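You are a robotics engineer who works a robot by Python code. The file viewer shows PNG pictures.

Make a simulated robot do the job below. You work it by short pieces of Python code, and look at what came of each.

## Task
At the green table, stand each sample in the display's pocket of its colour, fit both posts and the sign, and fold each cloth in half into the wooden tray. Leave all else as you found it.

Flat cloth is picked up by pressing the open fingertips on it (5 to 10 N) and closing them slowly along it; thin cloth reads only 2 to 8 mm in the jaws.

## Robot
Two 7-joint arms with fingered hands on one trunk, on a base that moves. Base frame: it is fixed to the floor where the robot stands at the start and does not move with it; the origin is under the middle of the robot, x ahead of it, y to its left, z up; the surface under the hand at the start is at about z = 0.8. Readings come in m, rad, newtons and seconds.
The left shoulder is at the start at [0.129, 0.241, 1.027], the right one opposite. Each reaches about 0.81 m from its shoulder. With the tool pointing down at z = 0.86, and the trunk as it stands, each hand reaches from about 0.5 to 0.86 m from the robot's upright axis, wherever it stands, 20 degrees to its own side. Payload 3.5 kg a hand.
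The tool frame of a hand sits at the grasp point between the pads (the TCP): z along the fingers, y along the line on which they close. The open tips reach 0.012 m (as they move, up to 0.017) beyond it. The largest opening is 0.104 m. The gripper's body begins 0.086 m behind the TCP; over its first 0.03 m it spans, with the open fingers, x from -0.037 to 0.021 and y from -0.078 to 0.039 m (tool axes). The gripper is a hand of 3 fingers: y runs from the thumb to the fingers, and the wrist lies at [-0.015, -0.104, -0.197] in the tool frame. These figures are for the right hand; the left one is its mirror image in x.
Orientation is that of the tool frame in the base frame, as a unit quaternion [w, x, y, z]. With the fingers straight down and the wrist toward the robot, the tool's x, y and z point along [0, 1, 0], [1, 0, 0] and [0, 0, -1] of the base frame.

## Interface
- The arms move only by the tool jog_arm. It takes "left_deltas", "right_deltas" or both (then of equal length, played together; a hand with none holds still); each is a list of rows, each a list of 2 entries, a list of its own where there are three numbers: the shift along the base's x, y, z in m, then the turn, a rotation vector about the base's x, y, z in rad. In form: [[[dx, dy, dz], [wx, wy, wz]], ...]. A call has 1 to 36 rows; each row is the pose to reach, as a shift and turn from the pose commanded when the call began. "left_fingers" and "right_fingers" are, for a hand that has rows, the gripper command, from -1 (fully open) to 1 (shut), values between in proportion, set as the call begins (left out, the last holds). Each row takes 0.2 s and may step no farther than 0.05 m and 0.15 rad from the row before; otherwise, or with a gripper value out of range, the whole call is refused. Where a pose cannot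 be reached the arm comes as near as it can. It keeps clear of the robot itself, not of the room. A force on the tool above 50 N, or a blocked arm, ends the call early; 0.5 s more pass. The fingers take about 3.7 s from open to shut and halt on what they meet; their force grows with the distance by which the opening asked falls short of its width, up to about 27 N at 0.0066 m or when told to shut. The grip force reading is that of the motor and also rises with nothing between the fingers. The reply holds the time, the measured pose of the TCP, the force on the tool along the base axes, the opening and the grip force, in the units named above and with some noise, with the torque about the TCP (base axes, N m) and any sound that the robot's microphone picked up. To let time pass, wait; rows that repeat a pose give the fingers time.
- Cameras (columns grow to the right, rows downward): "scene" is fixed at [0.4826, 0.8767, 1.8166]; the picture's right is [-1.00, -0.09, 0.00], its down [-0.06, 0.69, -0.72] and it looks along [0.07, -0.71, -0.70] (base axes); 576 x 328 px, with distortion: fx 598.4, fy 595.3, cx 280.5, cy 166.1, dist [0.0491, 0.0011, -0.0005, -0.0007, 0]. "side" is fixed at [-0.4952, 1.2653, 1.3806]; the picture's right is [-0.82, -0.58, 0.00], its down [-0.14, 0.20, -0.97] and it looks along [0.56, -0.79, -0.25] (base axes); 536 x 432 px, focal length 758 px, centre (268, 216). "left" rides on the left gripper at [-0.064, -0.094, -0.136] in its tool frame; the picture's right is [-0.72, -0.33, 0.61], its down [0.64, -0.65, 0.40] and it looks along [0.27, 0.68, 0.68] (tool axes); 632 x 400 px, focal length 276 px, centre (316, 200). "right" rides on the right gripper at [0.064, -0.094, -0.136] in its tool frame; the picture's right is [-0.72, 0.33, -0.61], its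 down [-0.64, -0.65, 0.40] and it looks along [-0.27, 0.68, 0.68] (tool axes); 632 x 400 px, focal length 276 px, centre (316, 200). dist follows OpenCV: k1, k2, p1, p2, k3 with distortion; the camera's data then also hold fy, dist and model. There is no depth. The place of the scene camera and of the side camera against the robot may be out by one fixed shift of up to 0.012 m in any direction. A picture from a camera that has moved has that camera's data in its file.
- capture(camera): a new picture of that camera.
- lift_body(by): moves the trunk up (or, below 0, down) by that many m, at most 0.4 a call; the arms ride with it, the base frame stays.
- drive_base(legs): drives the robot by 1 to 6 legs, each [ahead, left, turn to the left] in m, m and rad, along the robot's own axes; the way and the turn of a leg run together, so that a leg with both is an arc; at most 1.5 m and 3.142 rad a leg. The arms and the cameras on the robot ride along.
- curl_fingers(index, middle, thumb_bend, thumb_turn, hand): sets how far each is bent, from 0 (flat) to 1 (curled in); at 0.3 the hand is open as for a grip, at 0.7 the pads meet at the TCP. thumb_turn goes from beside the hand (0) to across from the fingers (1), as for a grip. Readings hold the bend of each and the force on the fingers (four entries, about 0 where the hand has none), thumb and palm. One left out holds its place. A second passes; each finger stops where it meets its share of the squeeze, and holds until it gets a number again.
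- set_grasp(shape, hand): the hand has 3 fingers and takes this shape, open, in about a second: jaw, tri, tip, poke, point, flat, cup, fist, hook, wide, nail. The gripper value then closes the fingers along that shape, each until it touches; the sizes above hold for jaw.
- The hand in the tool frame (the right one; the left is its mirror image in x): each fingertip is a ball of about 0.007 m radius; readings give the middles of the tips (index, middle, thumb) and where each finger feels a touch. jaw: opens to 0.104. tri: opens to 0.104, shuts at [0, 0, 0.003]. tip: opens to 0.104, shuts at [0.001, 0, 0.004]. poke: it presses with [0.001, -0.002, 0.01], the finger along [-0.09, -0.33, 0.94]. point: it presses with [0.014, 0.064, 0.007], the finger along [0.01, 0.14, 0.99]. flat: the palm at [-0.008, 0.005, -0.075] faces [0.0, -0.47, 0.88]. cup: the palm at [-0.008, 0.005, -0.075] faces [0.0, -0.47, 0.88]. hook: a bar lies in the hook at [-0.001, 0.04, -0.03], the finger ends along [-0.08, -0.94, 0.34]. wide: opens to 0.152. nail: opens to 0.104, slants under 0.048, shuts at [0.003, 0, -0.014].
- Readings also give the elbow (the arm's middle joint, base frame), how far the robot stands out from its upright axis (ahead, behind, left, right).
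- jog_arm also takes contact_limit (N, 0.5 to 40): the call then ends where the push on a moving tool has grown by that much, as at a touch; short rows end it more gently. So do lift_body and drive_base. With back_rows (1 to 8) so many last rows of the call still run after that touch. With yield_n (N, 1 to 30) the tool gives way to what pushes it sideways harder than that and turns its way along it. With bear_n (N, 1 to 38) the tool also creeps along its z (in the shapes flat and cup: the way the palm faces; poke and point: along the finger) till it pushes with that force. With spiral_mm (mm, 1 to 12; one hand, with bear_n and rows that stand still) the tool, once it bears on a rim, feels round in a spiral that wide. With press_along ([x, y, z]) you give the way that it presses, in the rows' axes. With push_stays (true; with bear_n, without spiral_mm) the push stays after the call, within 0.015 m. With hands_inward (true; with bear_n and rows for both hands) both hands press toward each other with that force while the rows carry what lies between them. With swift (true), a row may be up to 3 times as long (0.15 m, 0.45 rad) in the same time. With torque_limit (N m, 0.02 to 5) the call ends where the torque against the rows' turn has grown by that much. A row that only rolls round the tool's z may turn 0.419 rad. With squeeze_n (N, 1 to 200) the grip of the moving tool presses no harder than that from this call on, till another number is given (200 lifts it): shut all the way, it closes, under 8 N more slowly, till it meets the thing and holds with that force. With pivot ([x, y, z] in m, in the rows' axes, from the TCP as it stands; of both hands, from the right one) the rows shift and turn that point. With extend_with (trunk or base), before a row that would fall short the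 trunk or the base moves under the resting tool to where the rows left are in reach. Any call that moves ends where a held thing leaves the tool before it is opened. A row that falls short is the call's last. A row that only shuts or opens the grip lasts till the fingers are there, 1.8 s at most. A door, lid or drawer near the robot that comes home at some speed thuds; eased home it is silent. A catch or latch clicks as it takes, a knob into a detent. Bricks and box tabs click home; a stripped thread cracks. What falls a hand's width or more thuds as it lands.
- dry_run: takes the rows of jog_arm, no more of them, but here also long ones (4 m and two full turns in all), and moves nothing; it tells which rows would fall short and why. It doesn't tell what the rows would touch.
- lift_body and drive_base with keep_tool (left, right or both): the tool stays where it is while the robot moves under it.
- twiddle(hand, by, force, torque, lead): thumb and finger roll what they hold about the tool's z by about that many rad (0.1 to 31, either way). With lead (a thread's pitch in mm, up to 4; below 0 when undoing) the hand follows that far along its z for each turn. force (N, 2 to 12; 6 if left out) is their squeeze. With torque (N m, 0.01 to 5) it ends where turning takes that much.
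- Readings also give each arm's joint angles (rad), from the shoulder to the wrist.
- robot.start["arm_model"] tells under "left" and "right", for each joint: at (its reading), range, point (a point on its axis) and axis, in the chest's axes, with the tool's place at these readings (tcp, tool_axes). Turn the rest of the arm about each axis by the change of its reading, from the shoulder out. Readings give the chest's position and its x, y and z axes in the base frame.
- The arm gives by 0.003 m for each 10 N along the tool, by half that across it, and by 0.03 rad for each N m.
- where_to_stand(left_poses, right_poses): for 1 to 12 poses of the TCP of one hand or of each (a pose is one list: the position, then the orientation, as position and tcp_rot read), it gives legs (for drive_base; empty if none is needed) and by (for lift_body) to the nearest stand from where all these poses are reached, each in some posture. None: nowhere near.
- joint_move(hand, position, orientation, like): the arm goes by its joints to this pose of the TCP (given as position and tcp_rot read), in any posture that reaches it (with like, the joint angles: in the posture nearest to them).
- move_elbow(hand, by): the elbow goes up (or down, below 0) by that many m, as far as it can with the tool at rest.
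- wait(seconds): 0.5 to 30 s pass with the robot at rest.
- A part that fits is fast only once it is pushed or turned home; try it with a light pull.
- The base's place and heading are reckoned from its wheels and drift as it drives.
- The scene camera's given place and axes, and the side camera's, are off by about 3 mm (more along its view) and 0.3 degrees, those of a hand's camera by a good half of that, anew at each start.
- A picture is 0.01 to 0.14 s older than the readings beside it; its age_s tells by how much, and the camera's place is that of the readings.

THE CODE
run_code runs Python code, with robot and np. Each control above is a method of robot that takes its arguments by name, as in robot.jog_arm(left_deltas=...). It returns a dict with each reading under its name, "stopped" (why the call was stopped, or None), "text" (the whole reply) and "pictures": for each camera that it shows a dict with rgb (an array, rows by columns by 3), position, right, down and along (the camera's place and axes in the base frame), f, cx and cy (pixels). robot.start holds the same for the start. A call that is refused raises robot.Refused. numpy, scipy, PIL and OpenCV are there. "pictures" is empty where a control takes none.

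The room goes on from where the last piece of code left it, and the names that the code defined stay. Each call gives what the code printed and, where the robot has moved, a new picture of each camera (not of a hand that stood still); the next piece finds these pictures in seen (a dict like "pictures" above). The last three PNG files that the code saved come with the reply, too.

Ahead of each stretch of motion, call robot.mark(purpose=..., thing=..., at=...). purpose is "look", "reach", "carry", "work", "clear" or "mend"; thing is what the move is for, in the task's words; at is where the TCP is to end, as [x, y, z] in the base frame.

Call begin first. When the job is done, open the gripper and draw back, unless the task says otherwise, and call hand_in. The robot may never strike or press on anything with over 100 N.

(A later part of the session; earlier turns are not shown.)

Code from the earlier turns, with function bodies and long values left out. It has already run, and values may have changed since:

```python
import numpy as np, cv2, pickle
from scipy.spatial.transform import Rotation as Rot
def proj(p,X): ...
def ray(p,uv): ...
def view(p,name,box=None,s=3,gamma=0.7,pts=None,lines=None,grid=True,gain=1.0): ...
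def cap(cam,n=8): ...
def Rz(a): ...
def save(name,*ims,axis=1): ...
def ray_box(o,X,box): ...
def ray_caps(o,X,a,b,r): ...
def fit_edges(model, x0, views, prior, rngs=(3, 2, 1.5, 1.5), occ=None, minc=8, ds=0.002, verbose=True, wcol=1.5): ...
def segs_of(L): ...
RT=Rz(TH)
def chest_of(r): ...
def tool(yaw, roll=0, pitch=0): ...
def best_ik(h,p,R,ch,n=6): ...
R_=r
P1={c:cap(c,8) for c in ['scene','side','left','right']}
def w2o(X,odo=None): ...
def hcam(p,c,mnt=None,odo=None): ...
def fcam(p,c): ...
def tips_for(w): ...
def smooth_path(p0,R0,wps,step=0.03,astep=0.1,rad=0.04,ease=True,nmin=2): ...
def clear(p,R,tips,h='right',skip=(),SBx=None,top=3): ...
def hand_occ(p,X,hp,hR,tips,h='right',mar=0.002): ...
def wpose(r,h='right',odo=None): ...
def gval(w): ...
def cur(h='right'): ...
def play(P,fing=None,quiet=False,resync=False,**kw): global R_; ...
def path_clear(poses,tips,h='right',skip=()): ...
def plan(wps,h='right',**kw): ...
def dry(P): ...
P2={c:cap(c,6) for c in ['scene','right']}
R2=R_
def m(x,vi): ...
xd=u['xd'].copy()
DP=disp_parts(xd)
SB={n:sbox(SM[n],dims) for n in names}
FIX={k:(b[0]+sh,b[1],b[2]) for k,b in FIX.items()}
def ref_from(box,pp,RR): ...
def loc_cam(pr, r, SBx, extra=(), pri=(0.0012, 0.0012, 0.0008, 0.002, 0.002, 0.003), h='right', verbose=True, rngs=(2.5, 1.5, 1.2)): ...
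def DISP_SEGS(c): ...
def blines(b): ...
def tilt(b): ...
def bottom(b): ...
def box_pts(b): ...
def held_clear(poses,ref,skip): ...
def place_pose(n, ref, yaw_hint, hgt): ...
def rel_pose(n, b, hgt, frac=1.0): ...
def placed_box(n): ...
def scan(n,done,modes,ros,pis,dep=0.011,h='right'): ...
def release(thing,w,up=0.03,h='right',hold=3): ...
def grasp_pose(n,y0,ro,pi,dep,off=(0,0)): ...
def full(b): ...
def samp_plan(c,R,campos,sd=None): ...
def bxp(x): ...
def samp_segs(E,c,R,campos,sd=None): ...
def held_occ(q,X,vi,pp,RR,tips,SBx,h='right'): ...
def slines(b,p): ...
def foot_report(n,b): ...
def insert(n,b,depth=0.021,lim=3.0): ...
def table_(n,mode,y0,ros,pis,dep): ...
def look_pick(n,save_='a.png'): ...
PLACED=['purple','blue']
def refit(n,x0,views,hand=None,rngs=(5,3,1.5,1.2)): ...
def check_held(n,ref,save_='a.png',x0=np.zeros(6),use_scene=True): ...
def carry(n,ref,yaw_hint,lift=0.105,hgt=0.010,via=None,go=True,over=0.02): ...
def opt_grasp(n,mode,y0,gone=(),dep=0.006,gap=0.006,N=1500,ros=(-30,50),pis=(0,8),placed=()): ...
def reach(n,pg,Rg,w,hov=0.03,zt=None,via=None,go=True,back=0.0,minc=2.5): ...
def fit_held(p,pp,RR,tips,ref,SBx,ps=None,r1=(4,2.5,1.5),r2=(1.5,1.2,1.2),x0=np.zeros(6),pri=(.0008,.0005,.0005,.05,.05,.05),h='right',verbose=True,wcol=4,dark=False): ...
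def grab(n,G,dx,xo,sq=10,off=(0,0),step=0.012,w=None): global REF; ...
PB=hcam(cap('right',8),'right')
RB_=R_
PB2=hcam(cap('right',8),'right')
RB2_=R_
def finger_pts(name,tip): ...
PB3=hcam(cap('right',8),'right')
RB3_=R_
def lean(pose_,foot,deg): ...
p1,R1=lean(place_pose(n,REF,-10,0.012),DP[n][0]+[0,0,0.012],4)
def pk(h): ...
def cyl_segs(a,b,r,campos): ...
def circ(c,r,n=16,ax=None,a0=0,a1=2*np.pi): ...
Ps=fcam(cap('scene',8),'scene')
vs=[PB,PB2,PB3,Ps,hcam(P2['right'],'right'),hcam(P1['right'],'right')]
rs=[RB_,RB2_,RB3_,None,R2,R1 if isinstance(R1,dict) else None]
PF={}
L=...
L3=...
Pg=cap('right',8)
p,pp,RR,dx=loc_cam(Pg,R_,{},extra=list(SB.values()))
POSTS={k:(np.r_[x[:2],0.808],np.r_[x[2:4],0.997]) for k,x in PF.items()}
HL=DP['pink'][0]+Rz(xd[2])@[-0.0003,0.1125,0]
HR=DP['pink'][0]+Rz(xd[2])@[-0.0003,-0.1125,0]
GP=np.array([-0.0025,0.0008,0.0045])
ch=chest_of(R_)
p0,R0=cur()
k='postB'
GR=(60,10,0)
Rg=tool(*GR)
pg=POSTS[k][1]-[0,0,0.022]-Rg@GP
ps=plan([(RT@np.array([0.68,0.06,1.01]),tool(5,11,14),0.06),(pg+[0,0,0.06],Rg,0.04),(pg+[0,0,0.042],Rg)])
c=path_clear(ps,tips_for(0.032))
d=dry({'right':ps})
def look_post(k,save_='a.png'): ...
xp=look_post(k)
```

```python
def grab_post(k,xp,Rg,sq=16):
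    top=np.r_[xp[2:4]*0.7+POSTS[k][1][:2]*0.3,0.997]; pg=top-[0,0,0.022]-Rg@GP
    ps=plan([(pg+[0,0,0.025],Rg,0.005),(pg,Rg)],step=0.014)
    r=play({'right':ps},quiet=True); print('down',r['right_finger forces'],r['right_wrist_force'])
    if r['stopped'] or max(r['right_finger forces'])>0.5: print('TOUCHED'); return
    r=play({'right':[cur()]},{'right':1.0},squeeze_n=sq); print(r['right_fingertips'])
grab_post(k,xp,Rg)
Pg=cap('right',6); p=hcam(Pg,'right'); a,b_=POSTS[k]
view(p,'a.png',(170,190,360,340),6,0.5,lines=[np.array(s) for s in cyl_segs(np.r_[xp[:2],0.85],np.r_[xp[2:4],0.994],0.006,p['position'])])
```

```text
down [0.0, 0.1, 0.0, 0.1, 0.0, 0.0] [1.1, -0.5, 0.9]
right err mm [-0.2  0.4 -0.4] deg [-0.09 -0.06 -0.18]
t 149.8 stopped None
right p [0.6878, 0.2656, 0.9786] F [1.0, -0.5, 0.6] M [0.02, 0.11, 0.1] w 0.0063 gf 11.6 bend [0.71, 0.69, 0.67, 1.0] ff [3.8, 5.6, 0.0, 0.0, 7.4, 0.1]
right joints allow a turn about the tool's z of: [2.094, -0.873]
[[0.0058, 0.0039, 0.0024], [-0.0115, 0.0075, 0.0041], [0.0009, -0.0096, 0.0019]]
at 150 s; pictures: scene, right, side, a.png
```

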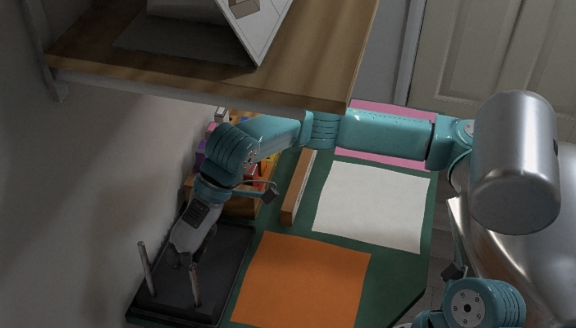

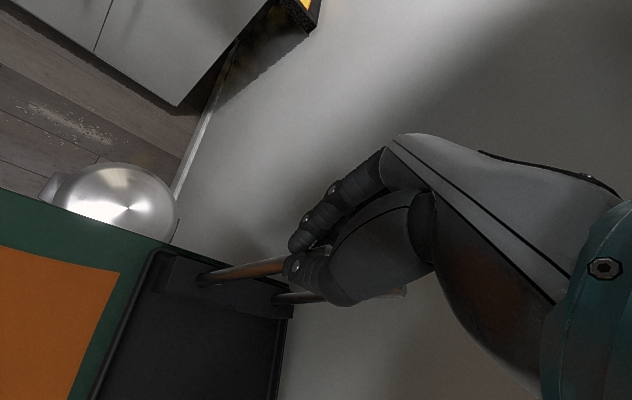

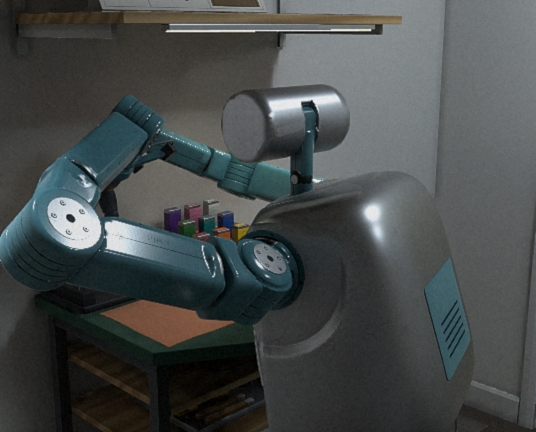

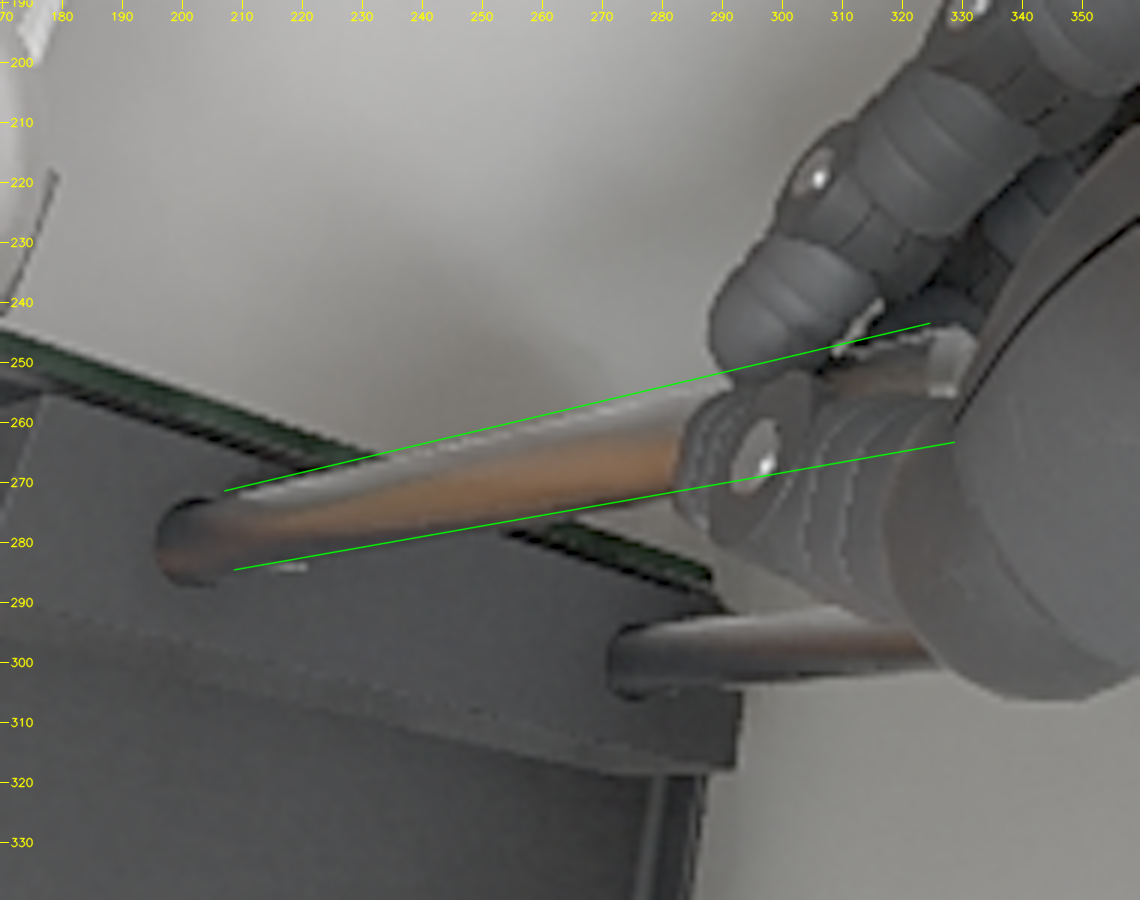

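```python
def post_ref(k,xp):
    pp,RR=wpose(R_); top=np.r_[xp[2:4],0.997]; bot=np.r_[xp[:2],0.85]; ax=(top-bot)/np.linalg.norm(top-bot)
    return ((top-pp)@RR,ax@RR)
PR=post_ref(k,np.r_[(xp[:2]+xp[2:4])/2,(xp[:2]+xp[2:4])/2]); PL=0.192
p0,R0=cur(); R1=R0; p1=HL+[0,0,0.012+PL]-R1@PR[0]
ps=[(p0+[0,0,z],R0) for z in(0.004,0.012,0.024,0.04)]+smooth_path(p0+[0,0,0.04],R0,[(np.r_[p0[:2],p1[2]+0.018],R0,0.02),(p1+[0,0,0.018],R1,0.03),(p1,R1)],step=0.025)[1:]
c=path_clear(ps,R_['right_fingertips'],skip=(k,)); d=dry({'right':ps}); print(len(ps),c,d)
if c[0][0]>3 and 'every row' in d:
    robot.mark(purpose='carry',thing='post',at=w2o(p1-[0,0,0.045]).tolist()); play({'right':ps}); POSTS.pop(k); print(R_['right_fingertips'])
Pg=cap('right',8); Ps=fcam(cap('scene',8),'scene'); Pd=fcam(cap('side',8),'side')
p,pp,RR,dx=loc_cam(Pg,R_,SB)
top=pp+RR@PR[0]; ax=RR@PR[1]
ln=lambda v:[np.array(s) for s in cyl_segs(top-ax*PL,top,0.006,v['position'])]+[circ(HL,0.0064)]
save('a.png',view(p,None,(150,220,340,340),6,0.5,lines=ln(p)))
save('b.png',view(Ps,None,(170,100,225,195),9,0.5,lines=ln(Ps)),view(Pd,None,(130,130,200,245),7,0.5,lines=ln(Pd)))
```

```text
20 ((14.1, 'wall', 'middle0'), 18) every row is in reach
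right err mm [-0.2 -0.5  0.3] deg [ 0.02 -0.09 -0.17]
t 154.2 stopped None
right p [0.7427, -0.026, 1.0608] F [0.6, 0.9, -0.5] M [-0.13, 0.04, 0.01] w 0.0015 gf 12.7 bend [0.73, 0.69, 0.68, 1.0] ff [0.1, 10.4, 0.1, 0.0, 12.5, 0.0]
right joints allow a turn about the tool's z of: [2.793, -0.349]
[[0.0046, -0.0008, 0.0015], [-0.0117, 0.0084, 0.0028], [-0.0005, -0.0097, 0.0028]]
hand offset mm [ 1.06 -1.05  0.2 ] deg [0.05 0.32 0.11] [345] 0.2 0.86
at 154 s; pictures: scene, right, side, a.png, b.png
```

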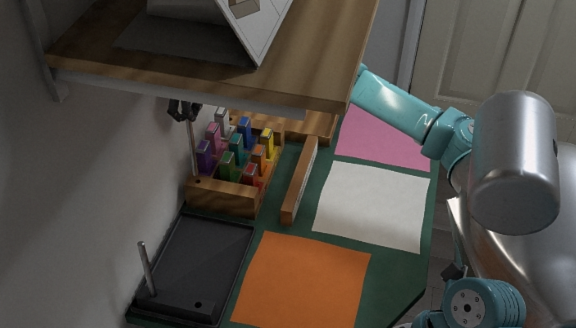

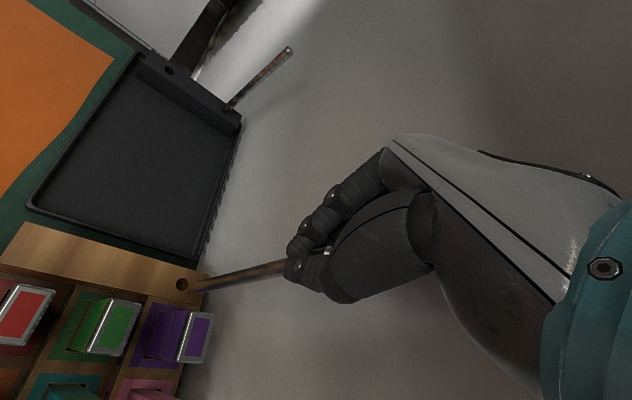

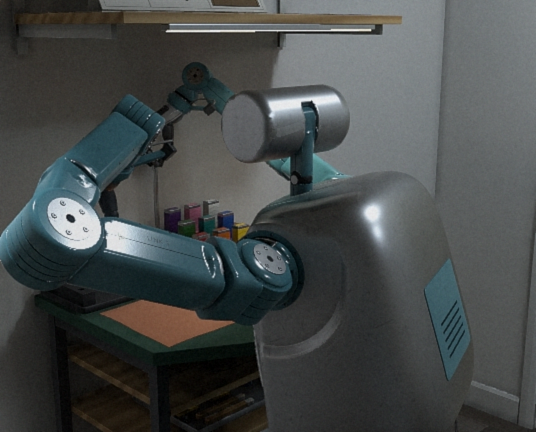

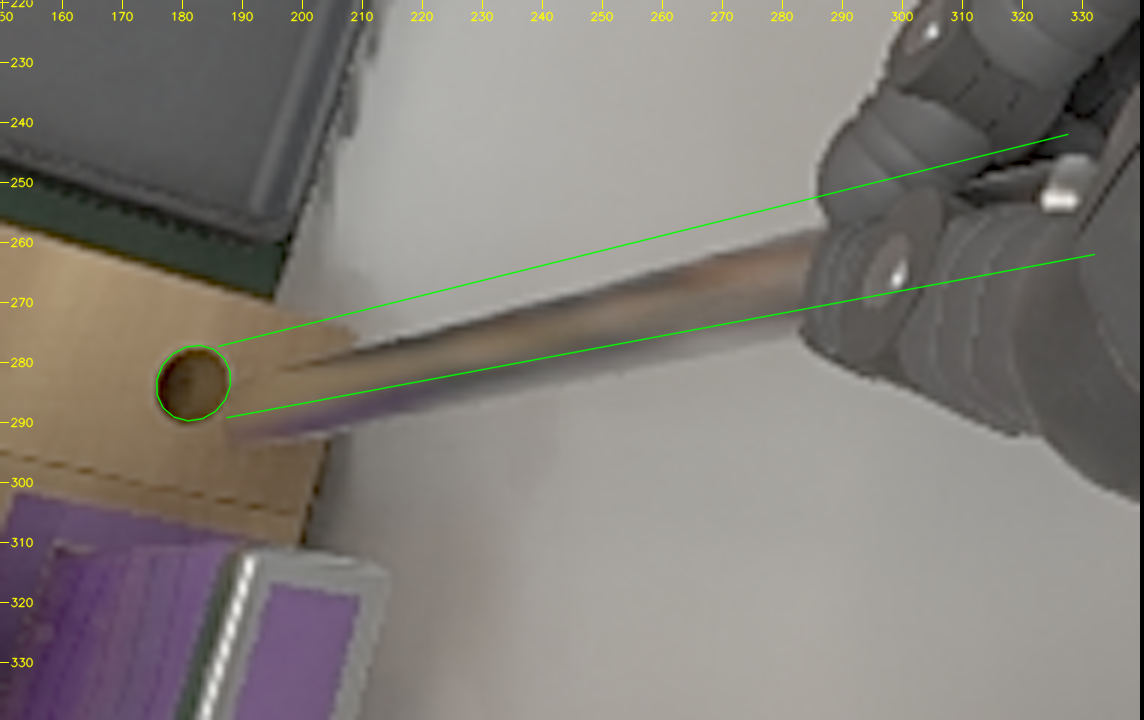

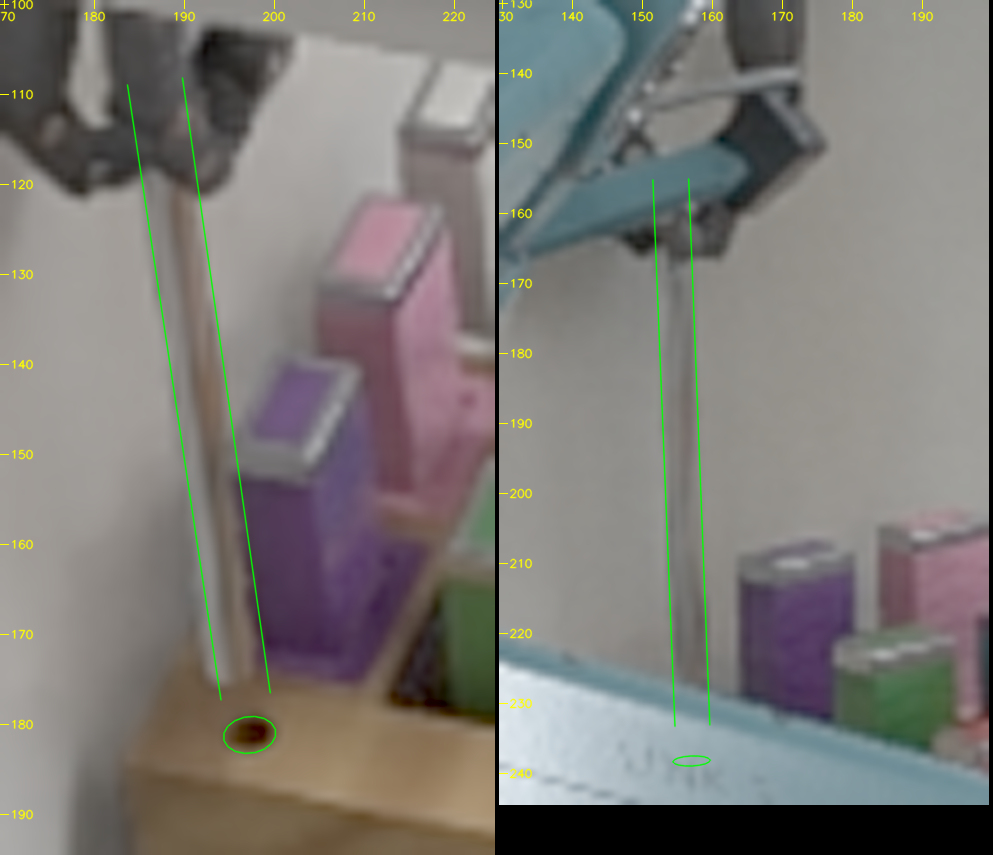

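```python
def fit_post(vs,x0,pp,RR,tips,zs=(0.895,1.045),rngs=(2,1.5,1.2),extra_occ=None):
    def seg(x,vi): return cyl_segs(np.r_[x[:2],zs[0]],np.r_[x[2:4],zs[1]],0.006,vs[vi]['position'])
    def oc(x,vi,q,X,uv):
        kk=hand_occ(q,X,pp,RR,tips,mar=0.003)
        o=np.array(q['position'])
        for b in SB.values(): kk|=ray_box(o,X,(b[0],b[1],b[2]+0.002))
        for a,b in POSTS.values(): kk|=ray_caps(o,X,a,b,0.009)
        if vi==1: kk|=ray_box(o,X,FIX['shelf'])
        if extra_occ: kk|=extra_occ(vi,uv)
        return kk
    x,info=fit_edges(seg,x0,vs,[.004]*4,rngs=rngs,occ=oc,ds=0.003,minc=3,verbose=False)
    print(info['n'],round(info['med'],2),round(info['inl'],2),(info['sd']*1000).round(2))
    return x
def axis_from(obs,zs=(0.895,1.045)):
    N=[]
    for q,u1,u2 in obs:
        o,v1=ray(q,u1); _,v2=ray(q,u2); nn=np.cross(v1,v2); N.append((nn/np.linalg.norm(nn),o))
    out=[]
    for z in zs:
        A=np.array([nn[:2] for nn,o in N]); bb=np.array([nn@o-nn[2]*z for nn,o in N]); out+=list(np.linalg.lstsq(A,bb,rcond=None)[0])
    return np.array(out)
def post_report(x,H,zs=(0.895,1.045)):
    A=np.r_[x[:2],zs[0]]; B=np.r_[x[2:4],zs[1]]; ax=(B-A)/np.linalg.norm(B-A); F=A+ax*(H[2]+0.012-A[2])/ax[2]
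    print('foot vs hole (a,b) mm',((F-H)@RT*1000)[:2].round(2),'tilt deg',np.degrees(ax@RT)[:2].round(2)); return A,ax
x0=axis_from([(p,(195,287.6),(284,267)),(Ps,(195.1,175),(187.7,121))]); post_report(x0,HL)
so=lambda vi,uv:((uv[:,1]>224)|(uv[:,1]<169)) if vi==2 else np.zeros(len(uv),bool)
x=fit_post([p,Ps],x0,pp,RR,R_['right_fingertips']); post_report(x,HL)
x=fit_post([p,Ps,Pd],x,pp,RR,R_['right_fingertips'],extra_occ=so); A,ax=post_report(x,HL)
ln=lambda v:[np.array(s) for s in cyl_segs(A+ax*(0.887-A[2]),A+ax*0.18,0.006,v['position'])]+[circ(HL,0.0064),circ(A+ax*(0.889-A[2]),0.006)]
save('a.png',view(p,None,(165,245,300,310),9,0.5,lines=ln(p)),view(p,None,(165,265,225,305),12,0.5),axis=0)
save('b.png',view(Ps,None,(175,110,210,190),12,0.5,lines=ln(Ps)),view(Pd,None,(140,160,175,240),12,0.5,lines=ln(Pd)))
```

```text
foot vs hole (a,b) mm [ 5.7  -5.26] tilt deg [-0.62  0.65]
[91, 92] 0.31 0.71 [0.22 0.16 0.23 0.16]
foot vs hole (a,b) mm [ 4.8  -5.54] tilt deg [-0.65  0.65]
[90, 95, 88] 0.28 0.74 [0.2  0.15 0.21 0.15]
foot vs hole (a,b) mm [ 4.57 -4.61] tilt deg [-0.48  0.35]
at 154 s; pictures: a.png, b.png
```

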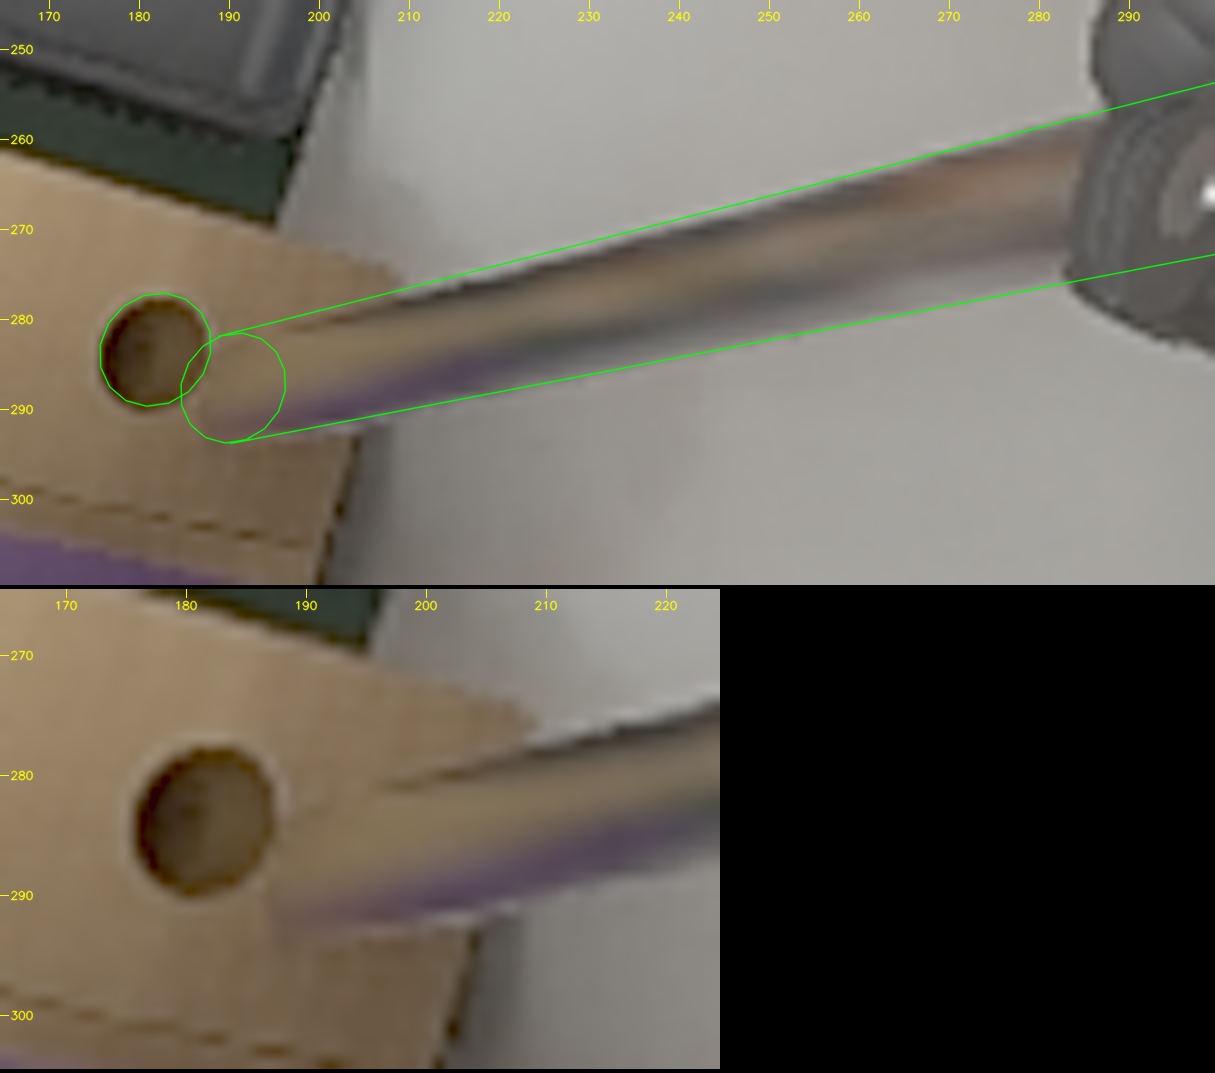

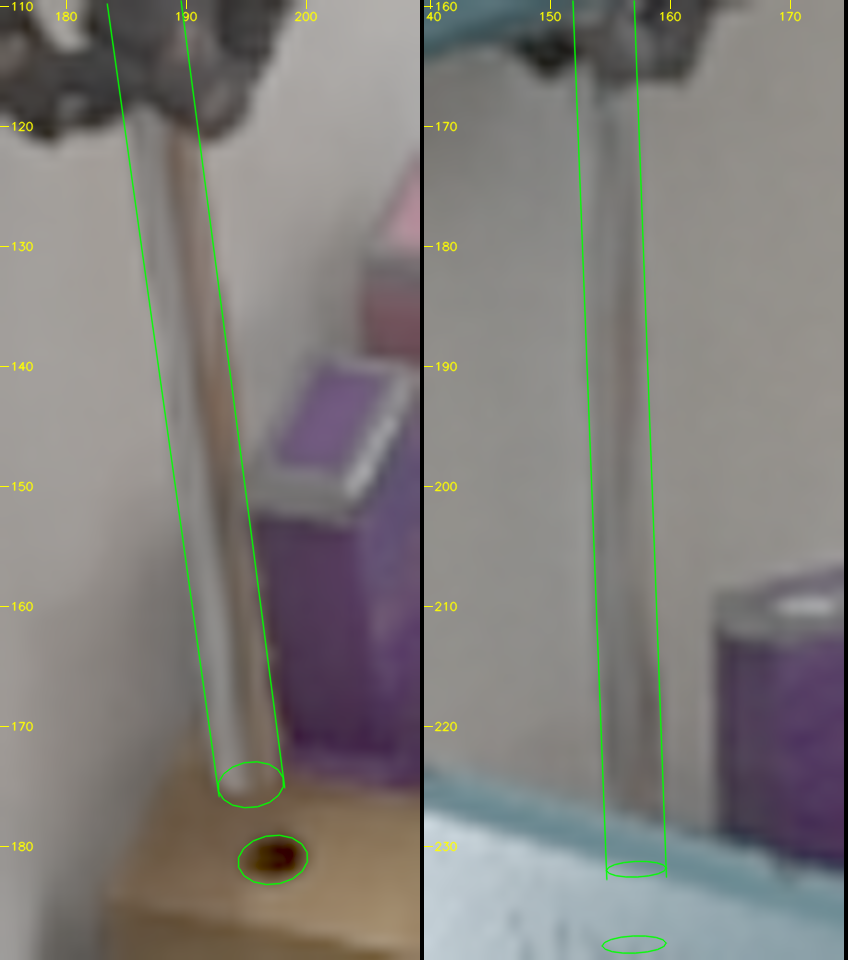

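```python
def post_pose(A,ax,zfoot,H,h,frac=1.0):
    F=A+ax*(zfoot-A[2])/ax[2]; dR=Rot.from_rotvec(frac*np.cross(ax,[0,0,1.])).as_matrix(); p0,R0=cur()
    return H+[0,0,h]+dR@(p0-F),dR@R0
A=A+RT@[0.0005,-0.0003,0]
ps=[post_pose(A,ax,0.890,HL,h) for h in(0.011,0.007,0.004)]
play({'right':ps}); print(R_['right_fingertips'])
def check_post(H,zf,x0=None,side=True):
    Pg=cap('right',6); Ps=fcam(cap('scene',6),'scene'); Pd=fcam(cap('side',6),'side')
    p,pp,RR,dx=loc_cam(Pg,R_,SB); zs=(zf+0.005,zf+0.155)
    x=fit_post([p,Ps],np.r_[H[:2],H[:2]] if x0 is None else x0,pp,RR,R_['right_fingertips'],zs=zs,rngs=(3,2,1.5,1.2)); A,ax=post_report(x,H,zs)
    ln=lambda v:[np.array(s) for s in cyl_segs(A+ax*(zf-A[2]),A+ax*0.17,0.006,v['position'])]+[circ(H,0.0064)]
    u=proj(p,H)[0]; s_=proj(Ps,H)[0]; d_=proj(Pd,H)[0]
    save('a.png',view(p,None,(u[0]-15,u[1]-40,u[0]+125,u[1]+20),9,0.5,lines=ln(p)),view(p,None,(u[0]-15,u[1]-18,u[0]+45,u[1]+15),12,0.5),axis=0)
    save('b.png',view(Ps,None,(s_[0]-22,s_[1]-65,s_[0]+13,s_[1]+8),12,0.5,lines=ln(Ps)),view(Pd,None,(d_[0]-17,d_[1]-75,d_[0]+17,d_[1]+3),11,0.5,lines=ln(Pd)))
    return A,ax,p,Ps,Pd
A,ax,p,Ps,Pd=check_post(HL,HL[2]+0.004)
```

```text
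right err mm [-0.1  0.3 -0.7] deg [ 0.08 -0.04 -0.15]
t 155.1 stopped None
right p [0.7399, -0.0208, 1.0489] F [1.6, 0.5, -0.2] M [-0.08, 0.21, 0.07] w 0.0015 gf 13.1 bend [0.72, 0.69, 0.68, 1.0] ff [0.1, 10.3, 0.0, 0.0, 12.9, 0.1]
right joints allow a turn about the tool's z of: [2.793, -0.349]
[[0.0046, -0.0008, 0.0015], [-0.0117, 0.0084, 0.0028], [-0.0005, -0.0097, 0.0028]]
hand offset mm [-0.22 -1.    1.78] deg [0.09 0.04 0.21] [300] 0.18 0.82
[91, 94] 0.26 0.84 [0.2  0.18 0.22 0.17]
foot vs hole (a,b) mm [ 1.3  -0.93] tilt deg [-0.95  0.84]
at 155 s; pictures: scene, right, side, a.png, b.png
```

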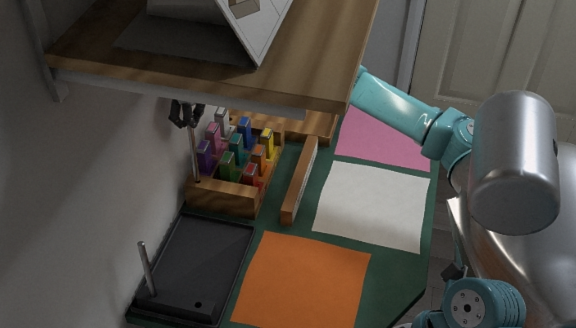

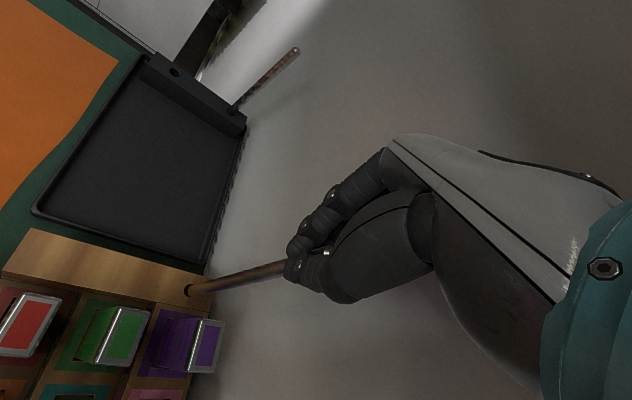

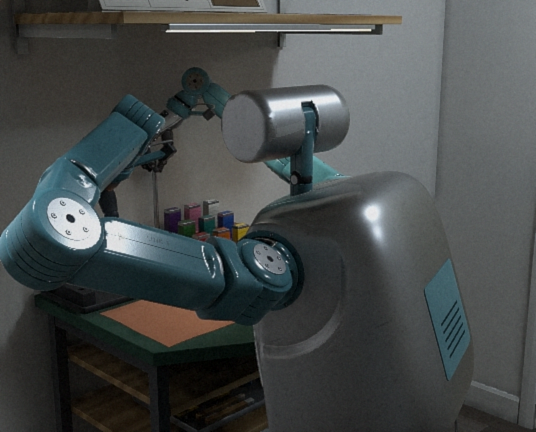

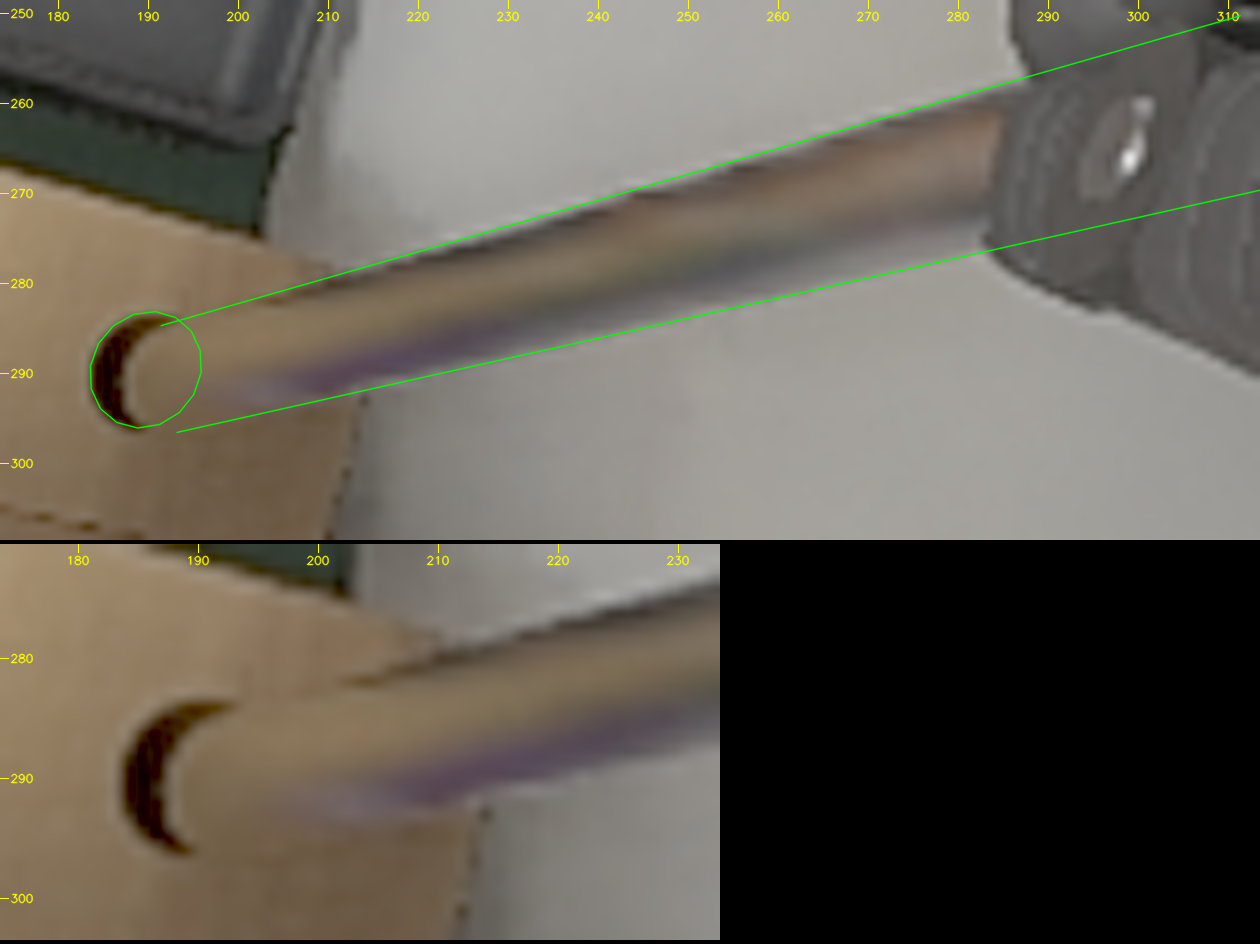

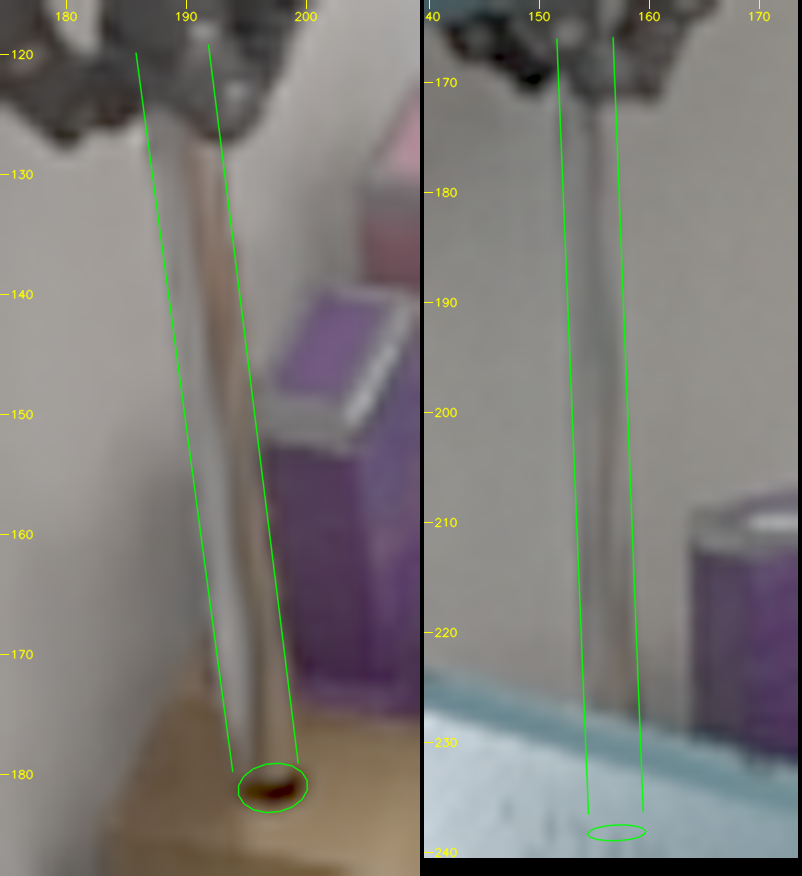

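```python
A2=A+RT@[0.0003,-0.0002,0]; zf=HL[2]+0.0035
ps=[post_pose(A2,ax,zf,HL,h,f) for h,f in((0.002,0.3),(-0.001,0.5),(-0.004,0.8),(-0.008,1),(-0.013,1),(-0.018,1),(-0.023,1),(-0.028,1),(-0.033,1),(-0.038,1),(-0.043,1),(-0.048,1))]
z0=cur()[0][2]; r=play({'right':ps},contact_limit=5.0); print('depth',z0-wpose(r)[0][2]-0.0035,r['right_fingertips'])
Pg=cap('right',6); p=hcam(Pg,'right'); u=proj(p,HL)[0]; view(p,'a.png',(u[0]-25,u[1]-55,u[0]+135,u[1]+20),8,0.5)
```

```text
right err mm [ 0.4 -0.1  0. ] deg [-0.14 -0.21 -0.2 ]
t 157.9 stopped None
right p [0.7413, -0.0226, 0.9983] F [0.3, 0.0, 0.1] M [-0.07, 0.05, 0.04] w 0.0015 gf 13.3 bend [0.72, 0.69, 0.68, 1.0] ff [0.1, 10.5, 0.0, 0.1, 12.8, 0.0]
right joints allow a turn about the tool's z of: [2.967, -0.524]
depth 0.04777782625295385 [[0.0046, -0.0008, 0.0015], [-0.0117, 0.0084, 0.0028], [-0.0005, -0.0097, 0.0028]]
at 158 s; pictures: scene, right, side, a.png
```

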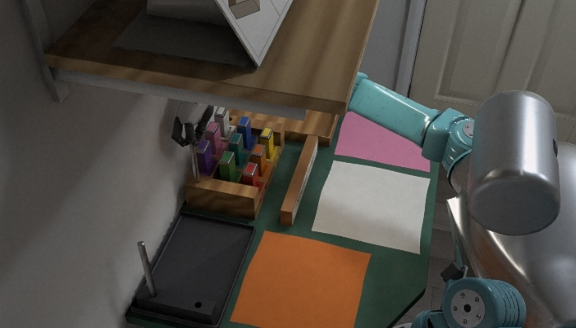

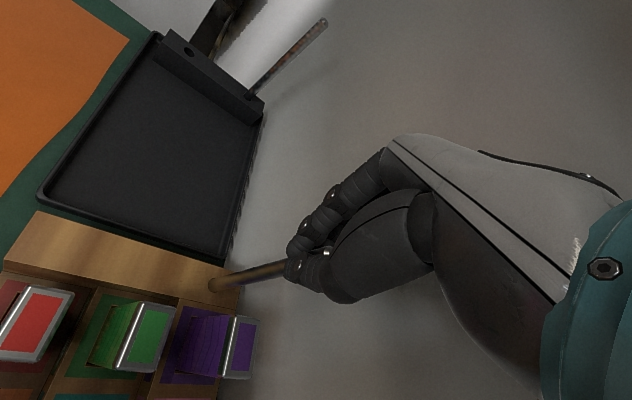

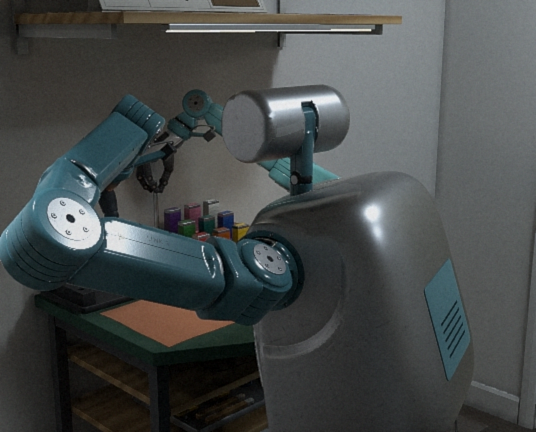

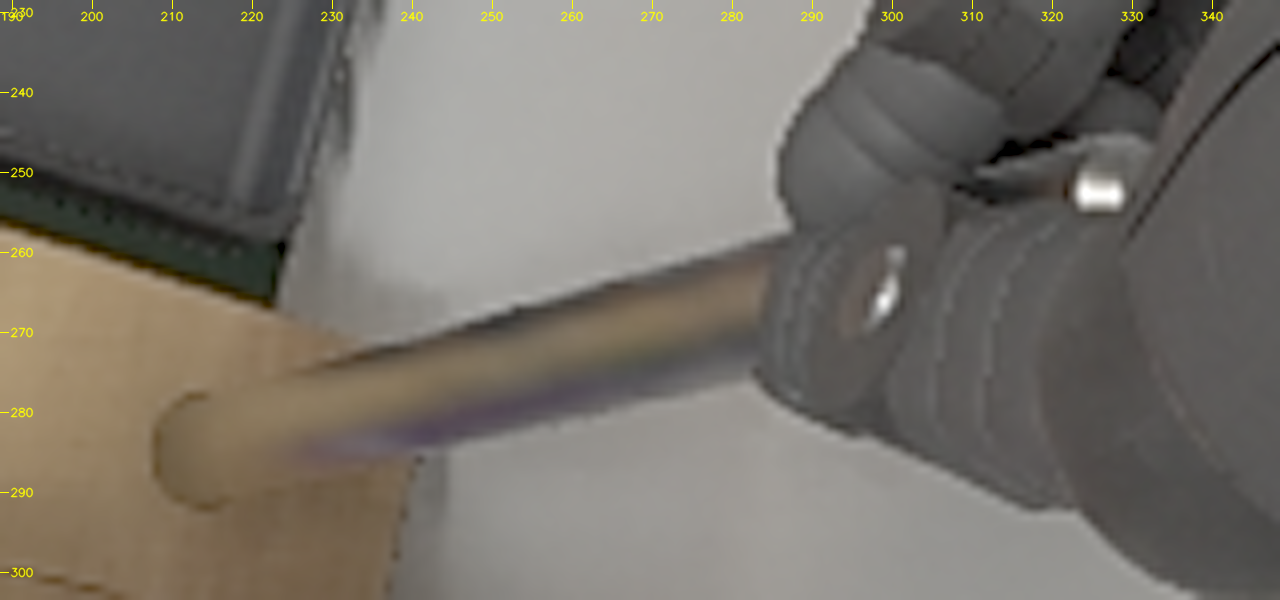

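```python
p0,R0=cur(); zin=z0-0.0035
ps=[(p0-[0,0,d],R0) for d in np.arange(0.004,0.029,0.004)]
r=play({'right':ps},contact_limit=6.0); print('depth',zin-wpose(r)[0][2],r['right_fingertips'])
```

```text
right err mm [-0.4  0.1 23.9] deg [-0.12 -0.1  -0.09]
t 159.1 stopped stopped in row 4 (right hand): the force on the tool changed by as much as was asked; the commanded pose now lies on the row's line, as far along as the tool got
right p [0.7405, -0.0224, 0.9942] F [0.8, 0.0, -0.4] M [-0.02, 0.14, 0.08] w 0.0012 gf 16.1 bend [0.73, 0.7, 0.69, 1.0] ff [0.1, 10.7, 0.0, 0.1, 16.4, 0.0]
right joints allow a turn about the tool's z of: [2.967, -0.524] | stopped in row 4 (right hand): the force on the tool changed by as much as was asked; the commanded pose now lies on the row's line, as far along as the tool got
depth 0.051877826252953785 [[0.0053, -0.0026, 0.0002], [-0.015, 0.0078, 0.0033], [-0.0014, -0.0086, 0.0023]]
at 159 s; pictures: scene, right, side
```

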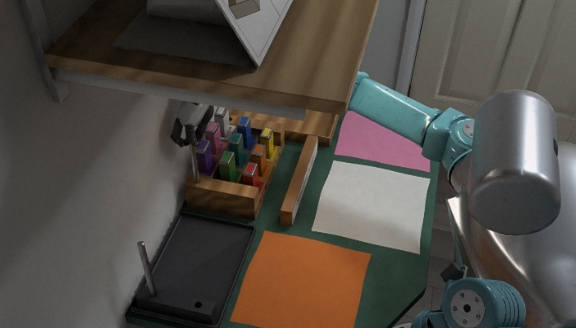

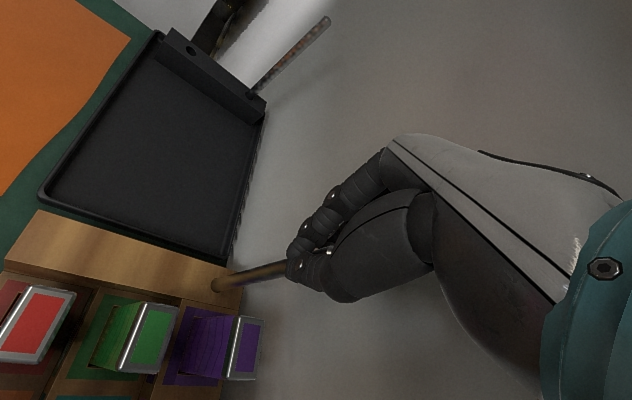

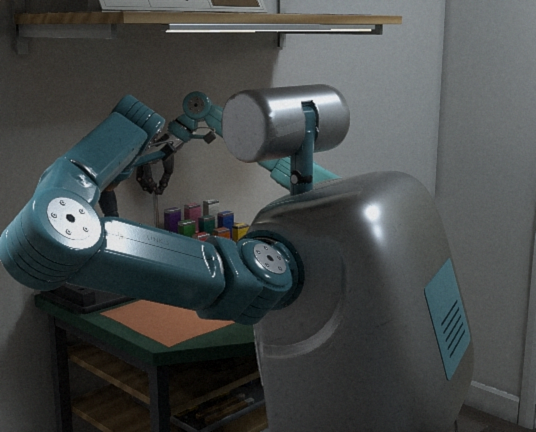

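```python
Pa=cap('right',4); p0,R0=cur(); robot.mark(purpose='work',thing='post',at=w2o(p0).tolist())
r=play({'right':[(p0,R0)]*6},bear_n=14,press_along=[0,0,-1]); print('depth',zin-wpose(r)[0][2],r['right_fingertips'])
Pb=cap('right',4)
save('a.png',view(Pa,None,(195,225,350,305),7,0.5),view(Pb,None,(195,225,350,305),7,0.5),axis=0)
```

```text
right err mm [ 0.2  1.3 -3.5] deg [ 0.18 -0.65  0.  ]
t 160.5 stopped None
right p [0.7407, -0.0211, 0.9907] F [1.3, -0.1, 11.5] M [-0.12, 0.14, 0.11] w 0.0009 gf 16.3 bend [0.73, 0.7, 0.68, 1.0] ff [0.0, 12.3, 0.0, 0.1, 17.9, 0.0]
right joints allow a turn about the tool's z of: [2.967, -0.524]
depth 0.05537782625295373 [[0.005, -0.0023, 0.0004], [-0.0145, 0.0072, 0.0036], [-0.0018, -0.0113, 0.0031]]
at 161 s; pictures: scene, right, side, a.png
```

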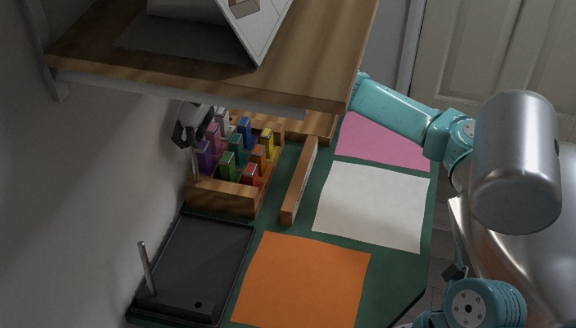

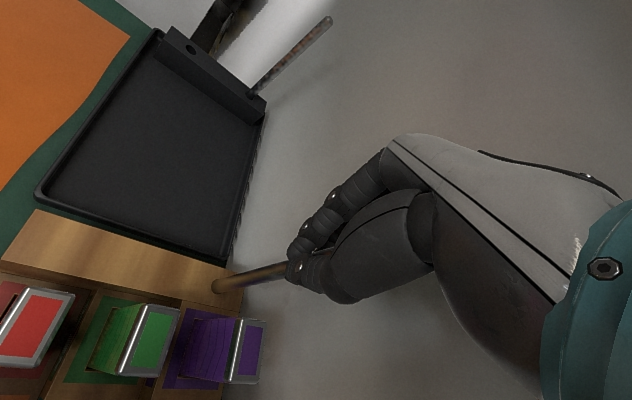

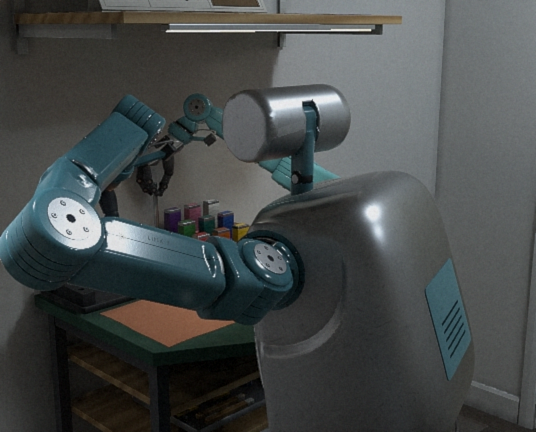

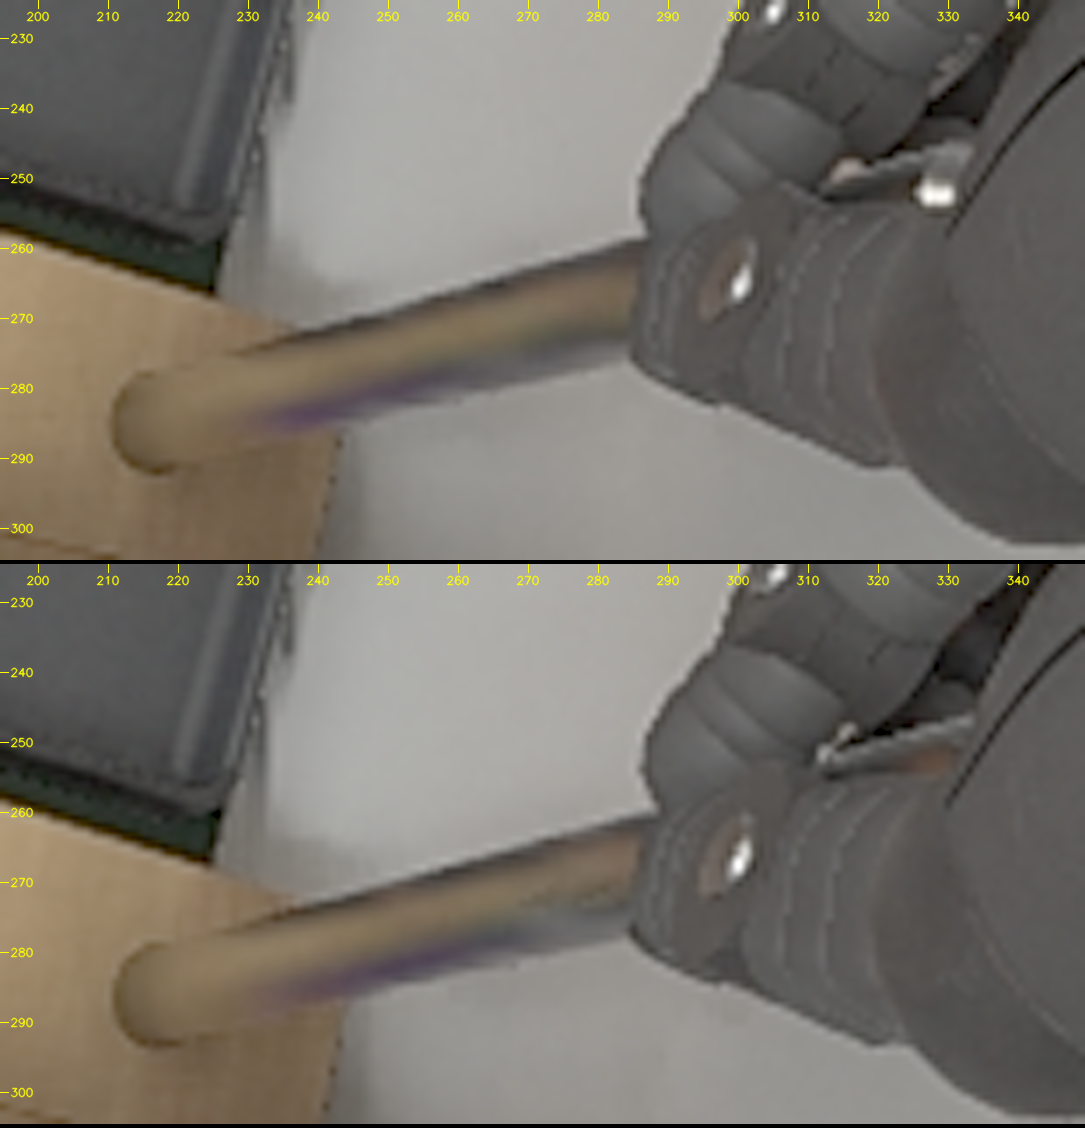

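```python
p0,R0=cur()
r=play({'right':[(p0+[0,0,z],R0) for z in(0.002,0.004,0.006,0.007,0.007,0.007)]},resync=True); print('depth',zin-wpose(r)[0][2],r['right_fingertips'])
Pc=cap('right',4)
save('a.png',view(Pb,None,(195,225,350,305),7,0.5),view(Pc,None,(195,225,350,305),7,0.5),axis=0)
```

```text
right err mm [ 0.2 -0.8 -5.6] deg [0.01 0.48 0.02]
t 162.1 stopped None
right p [0.7409, -0.0219, 0.9921] F [0.8, 0.2, 3.2] M [-0.05, 0.02, 0.05] w 0.0 gf 15.6 bend [0.73, 0.69, 0.68, 1.0] ff [0.0, 12.3, 0.0, 0.0, 16.1, 0.0]
right joints allow a turn about the tool's z of: [2.967, -0.524]
depth 0.053977826252953776 [[0.0045, -0.003, 0.001], [-0.0114, 0.008, 0.005], [-0.0018, -0.0113, 0.0031]]
at 162 s; pictures: scene, side, a.png
```

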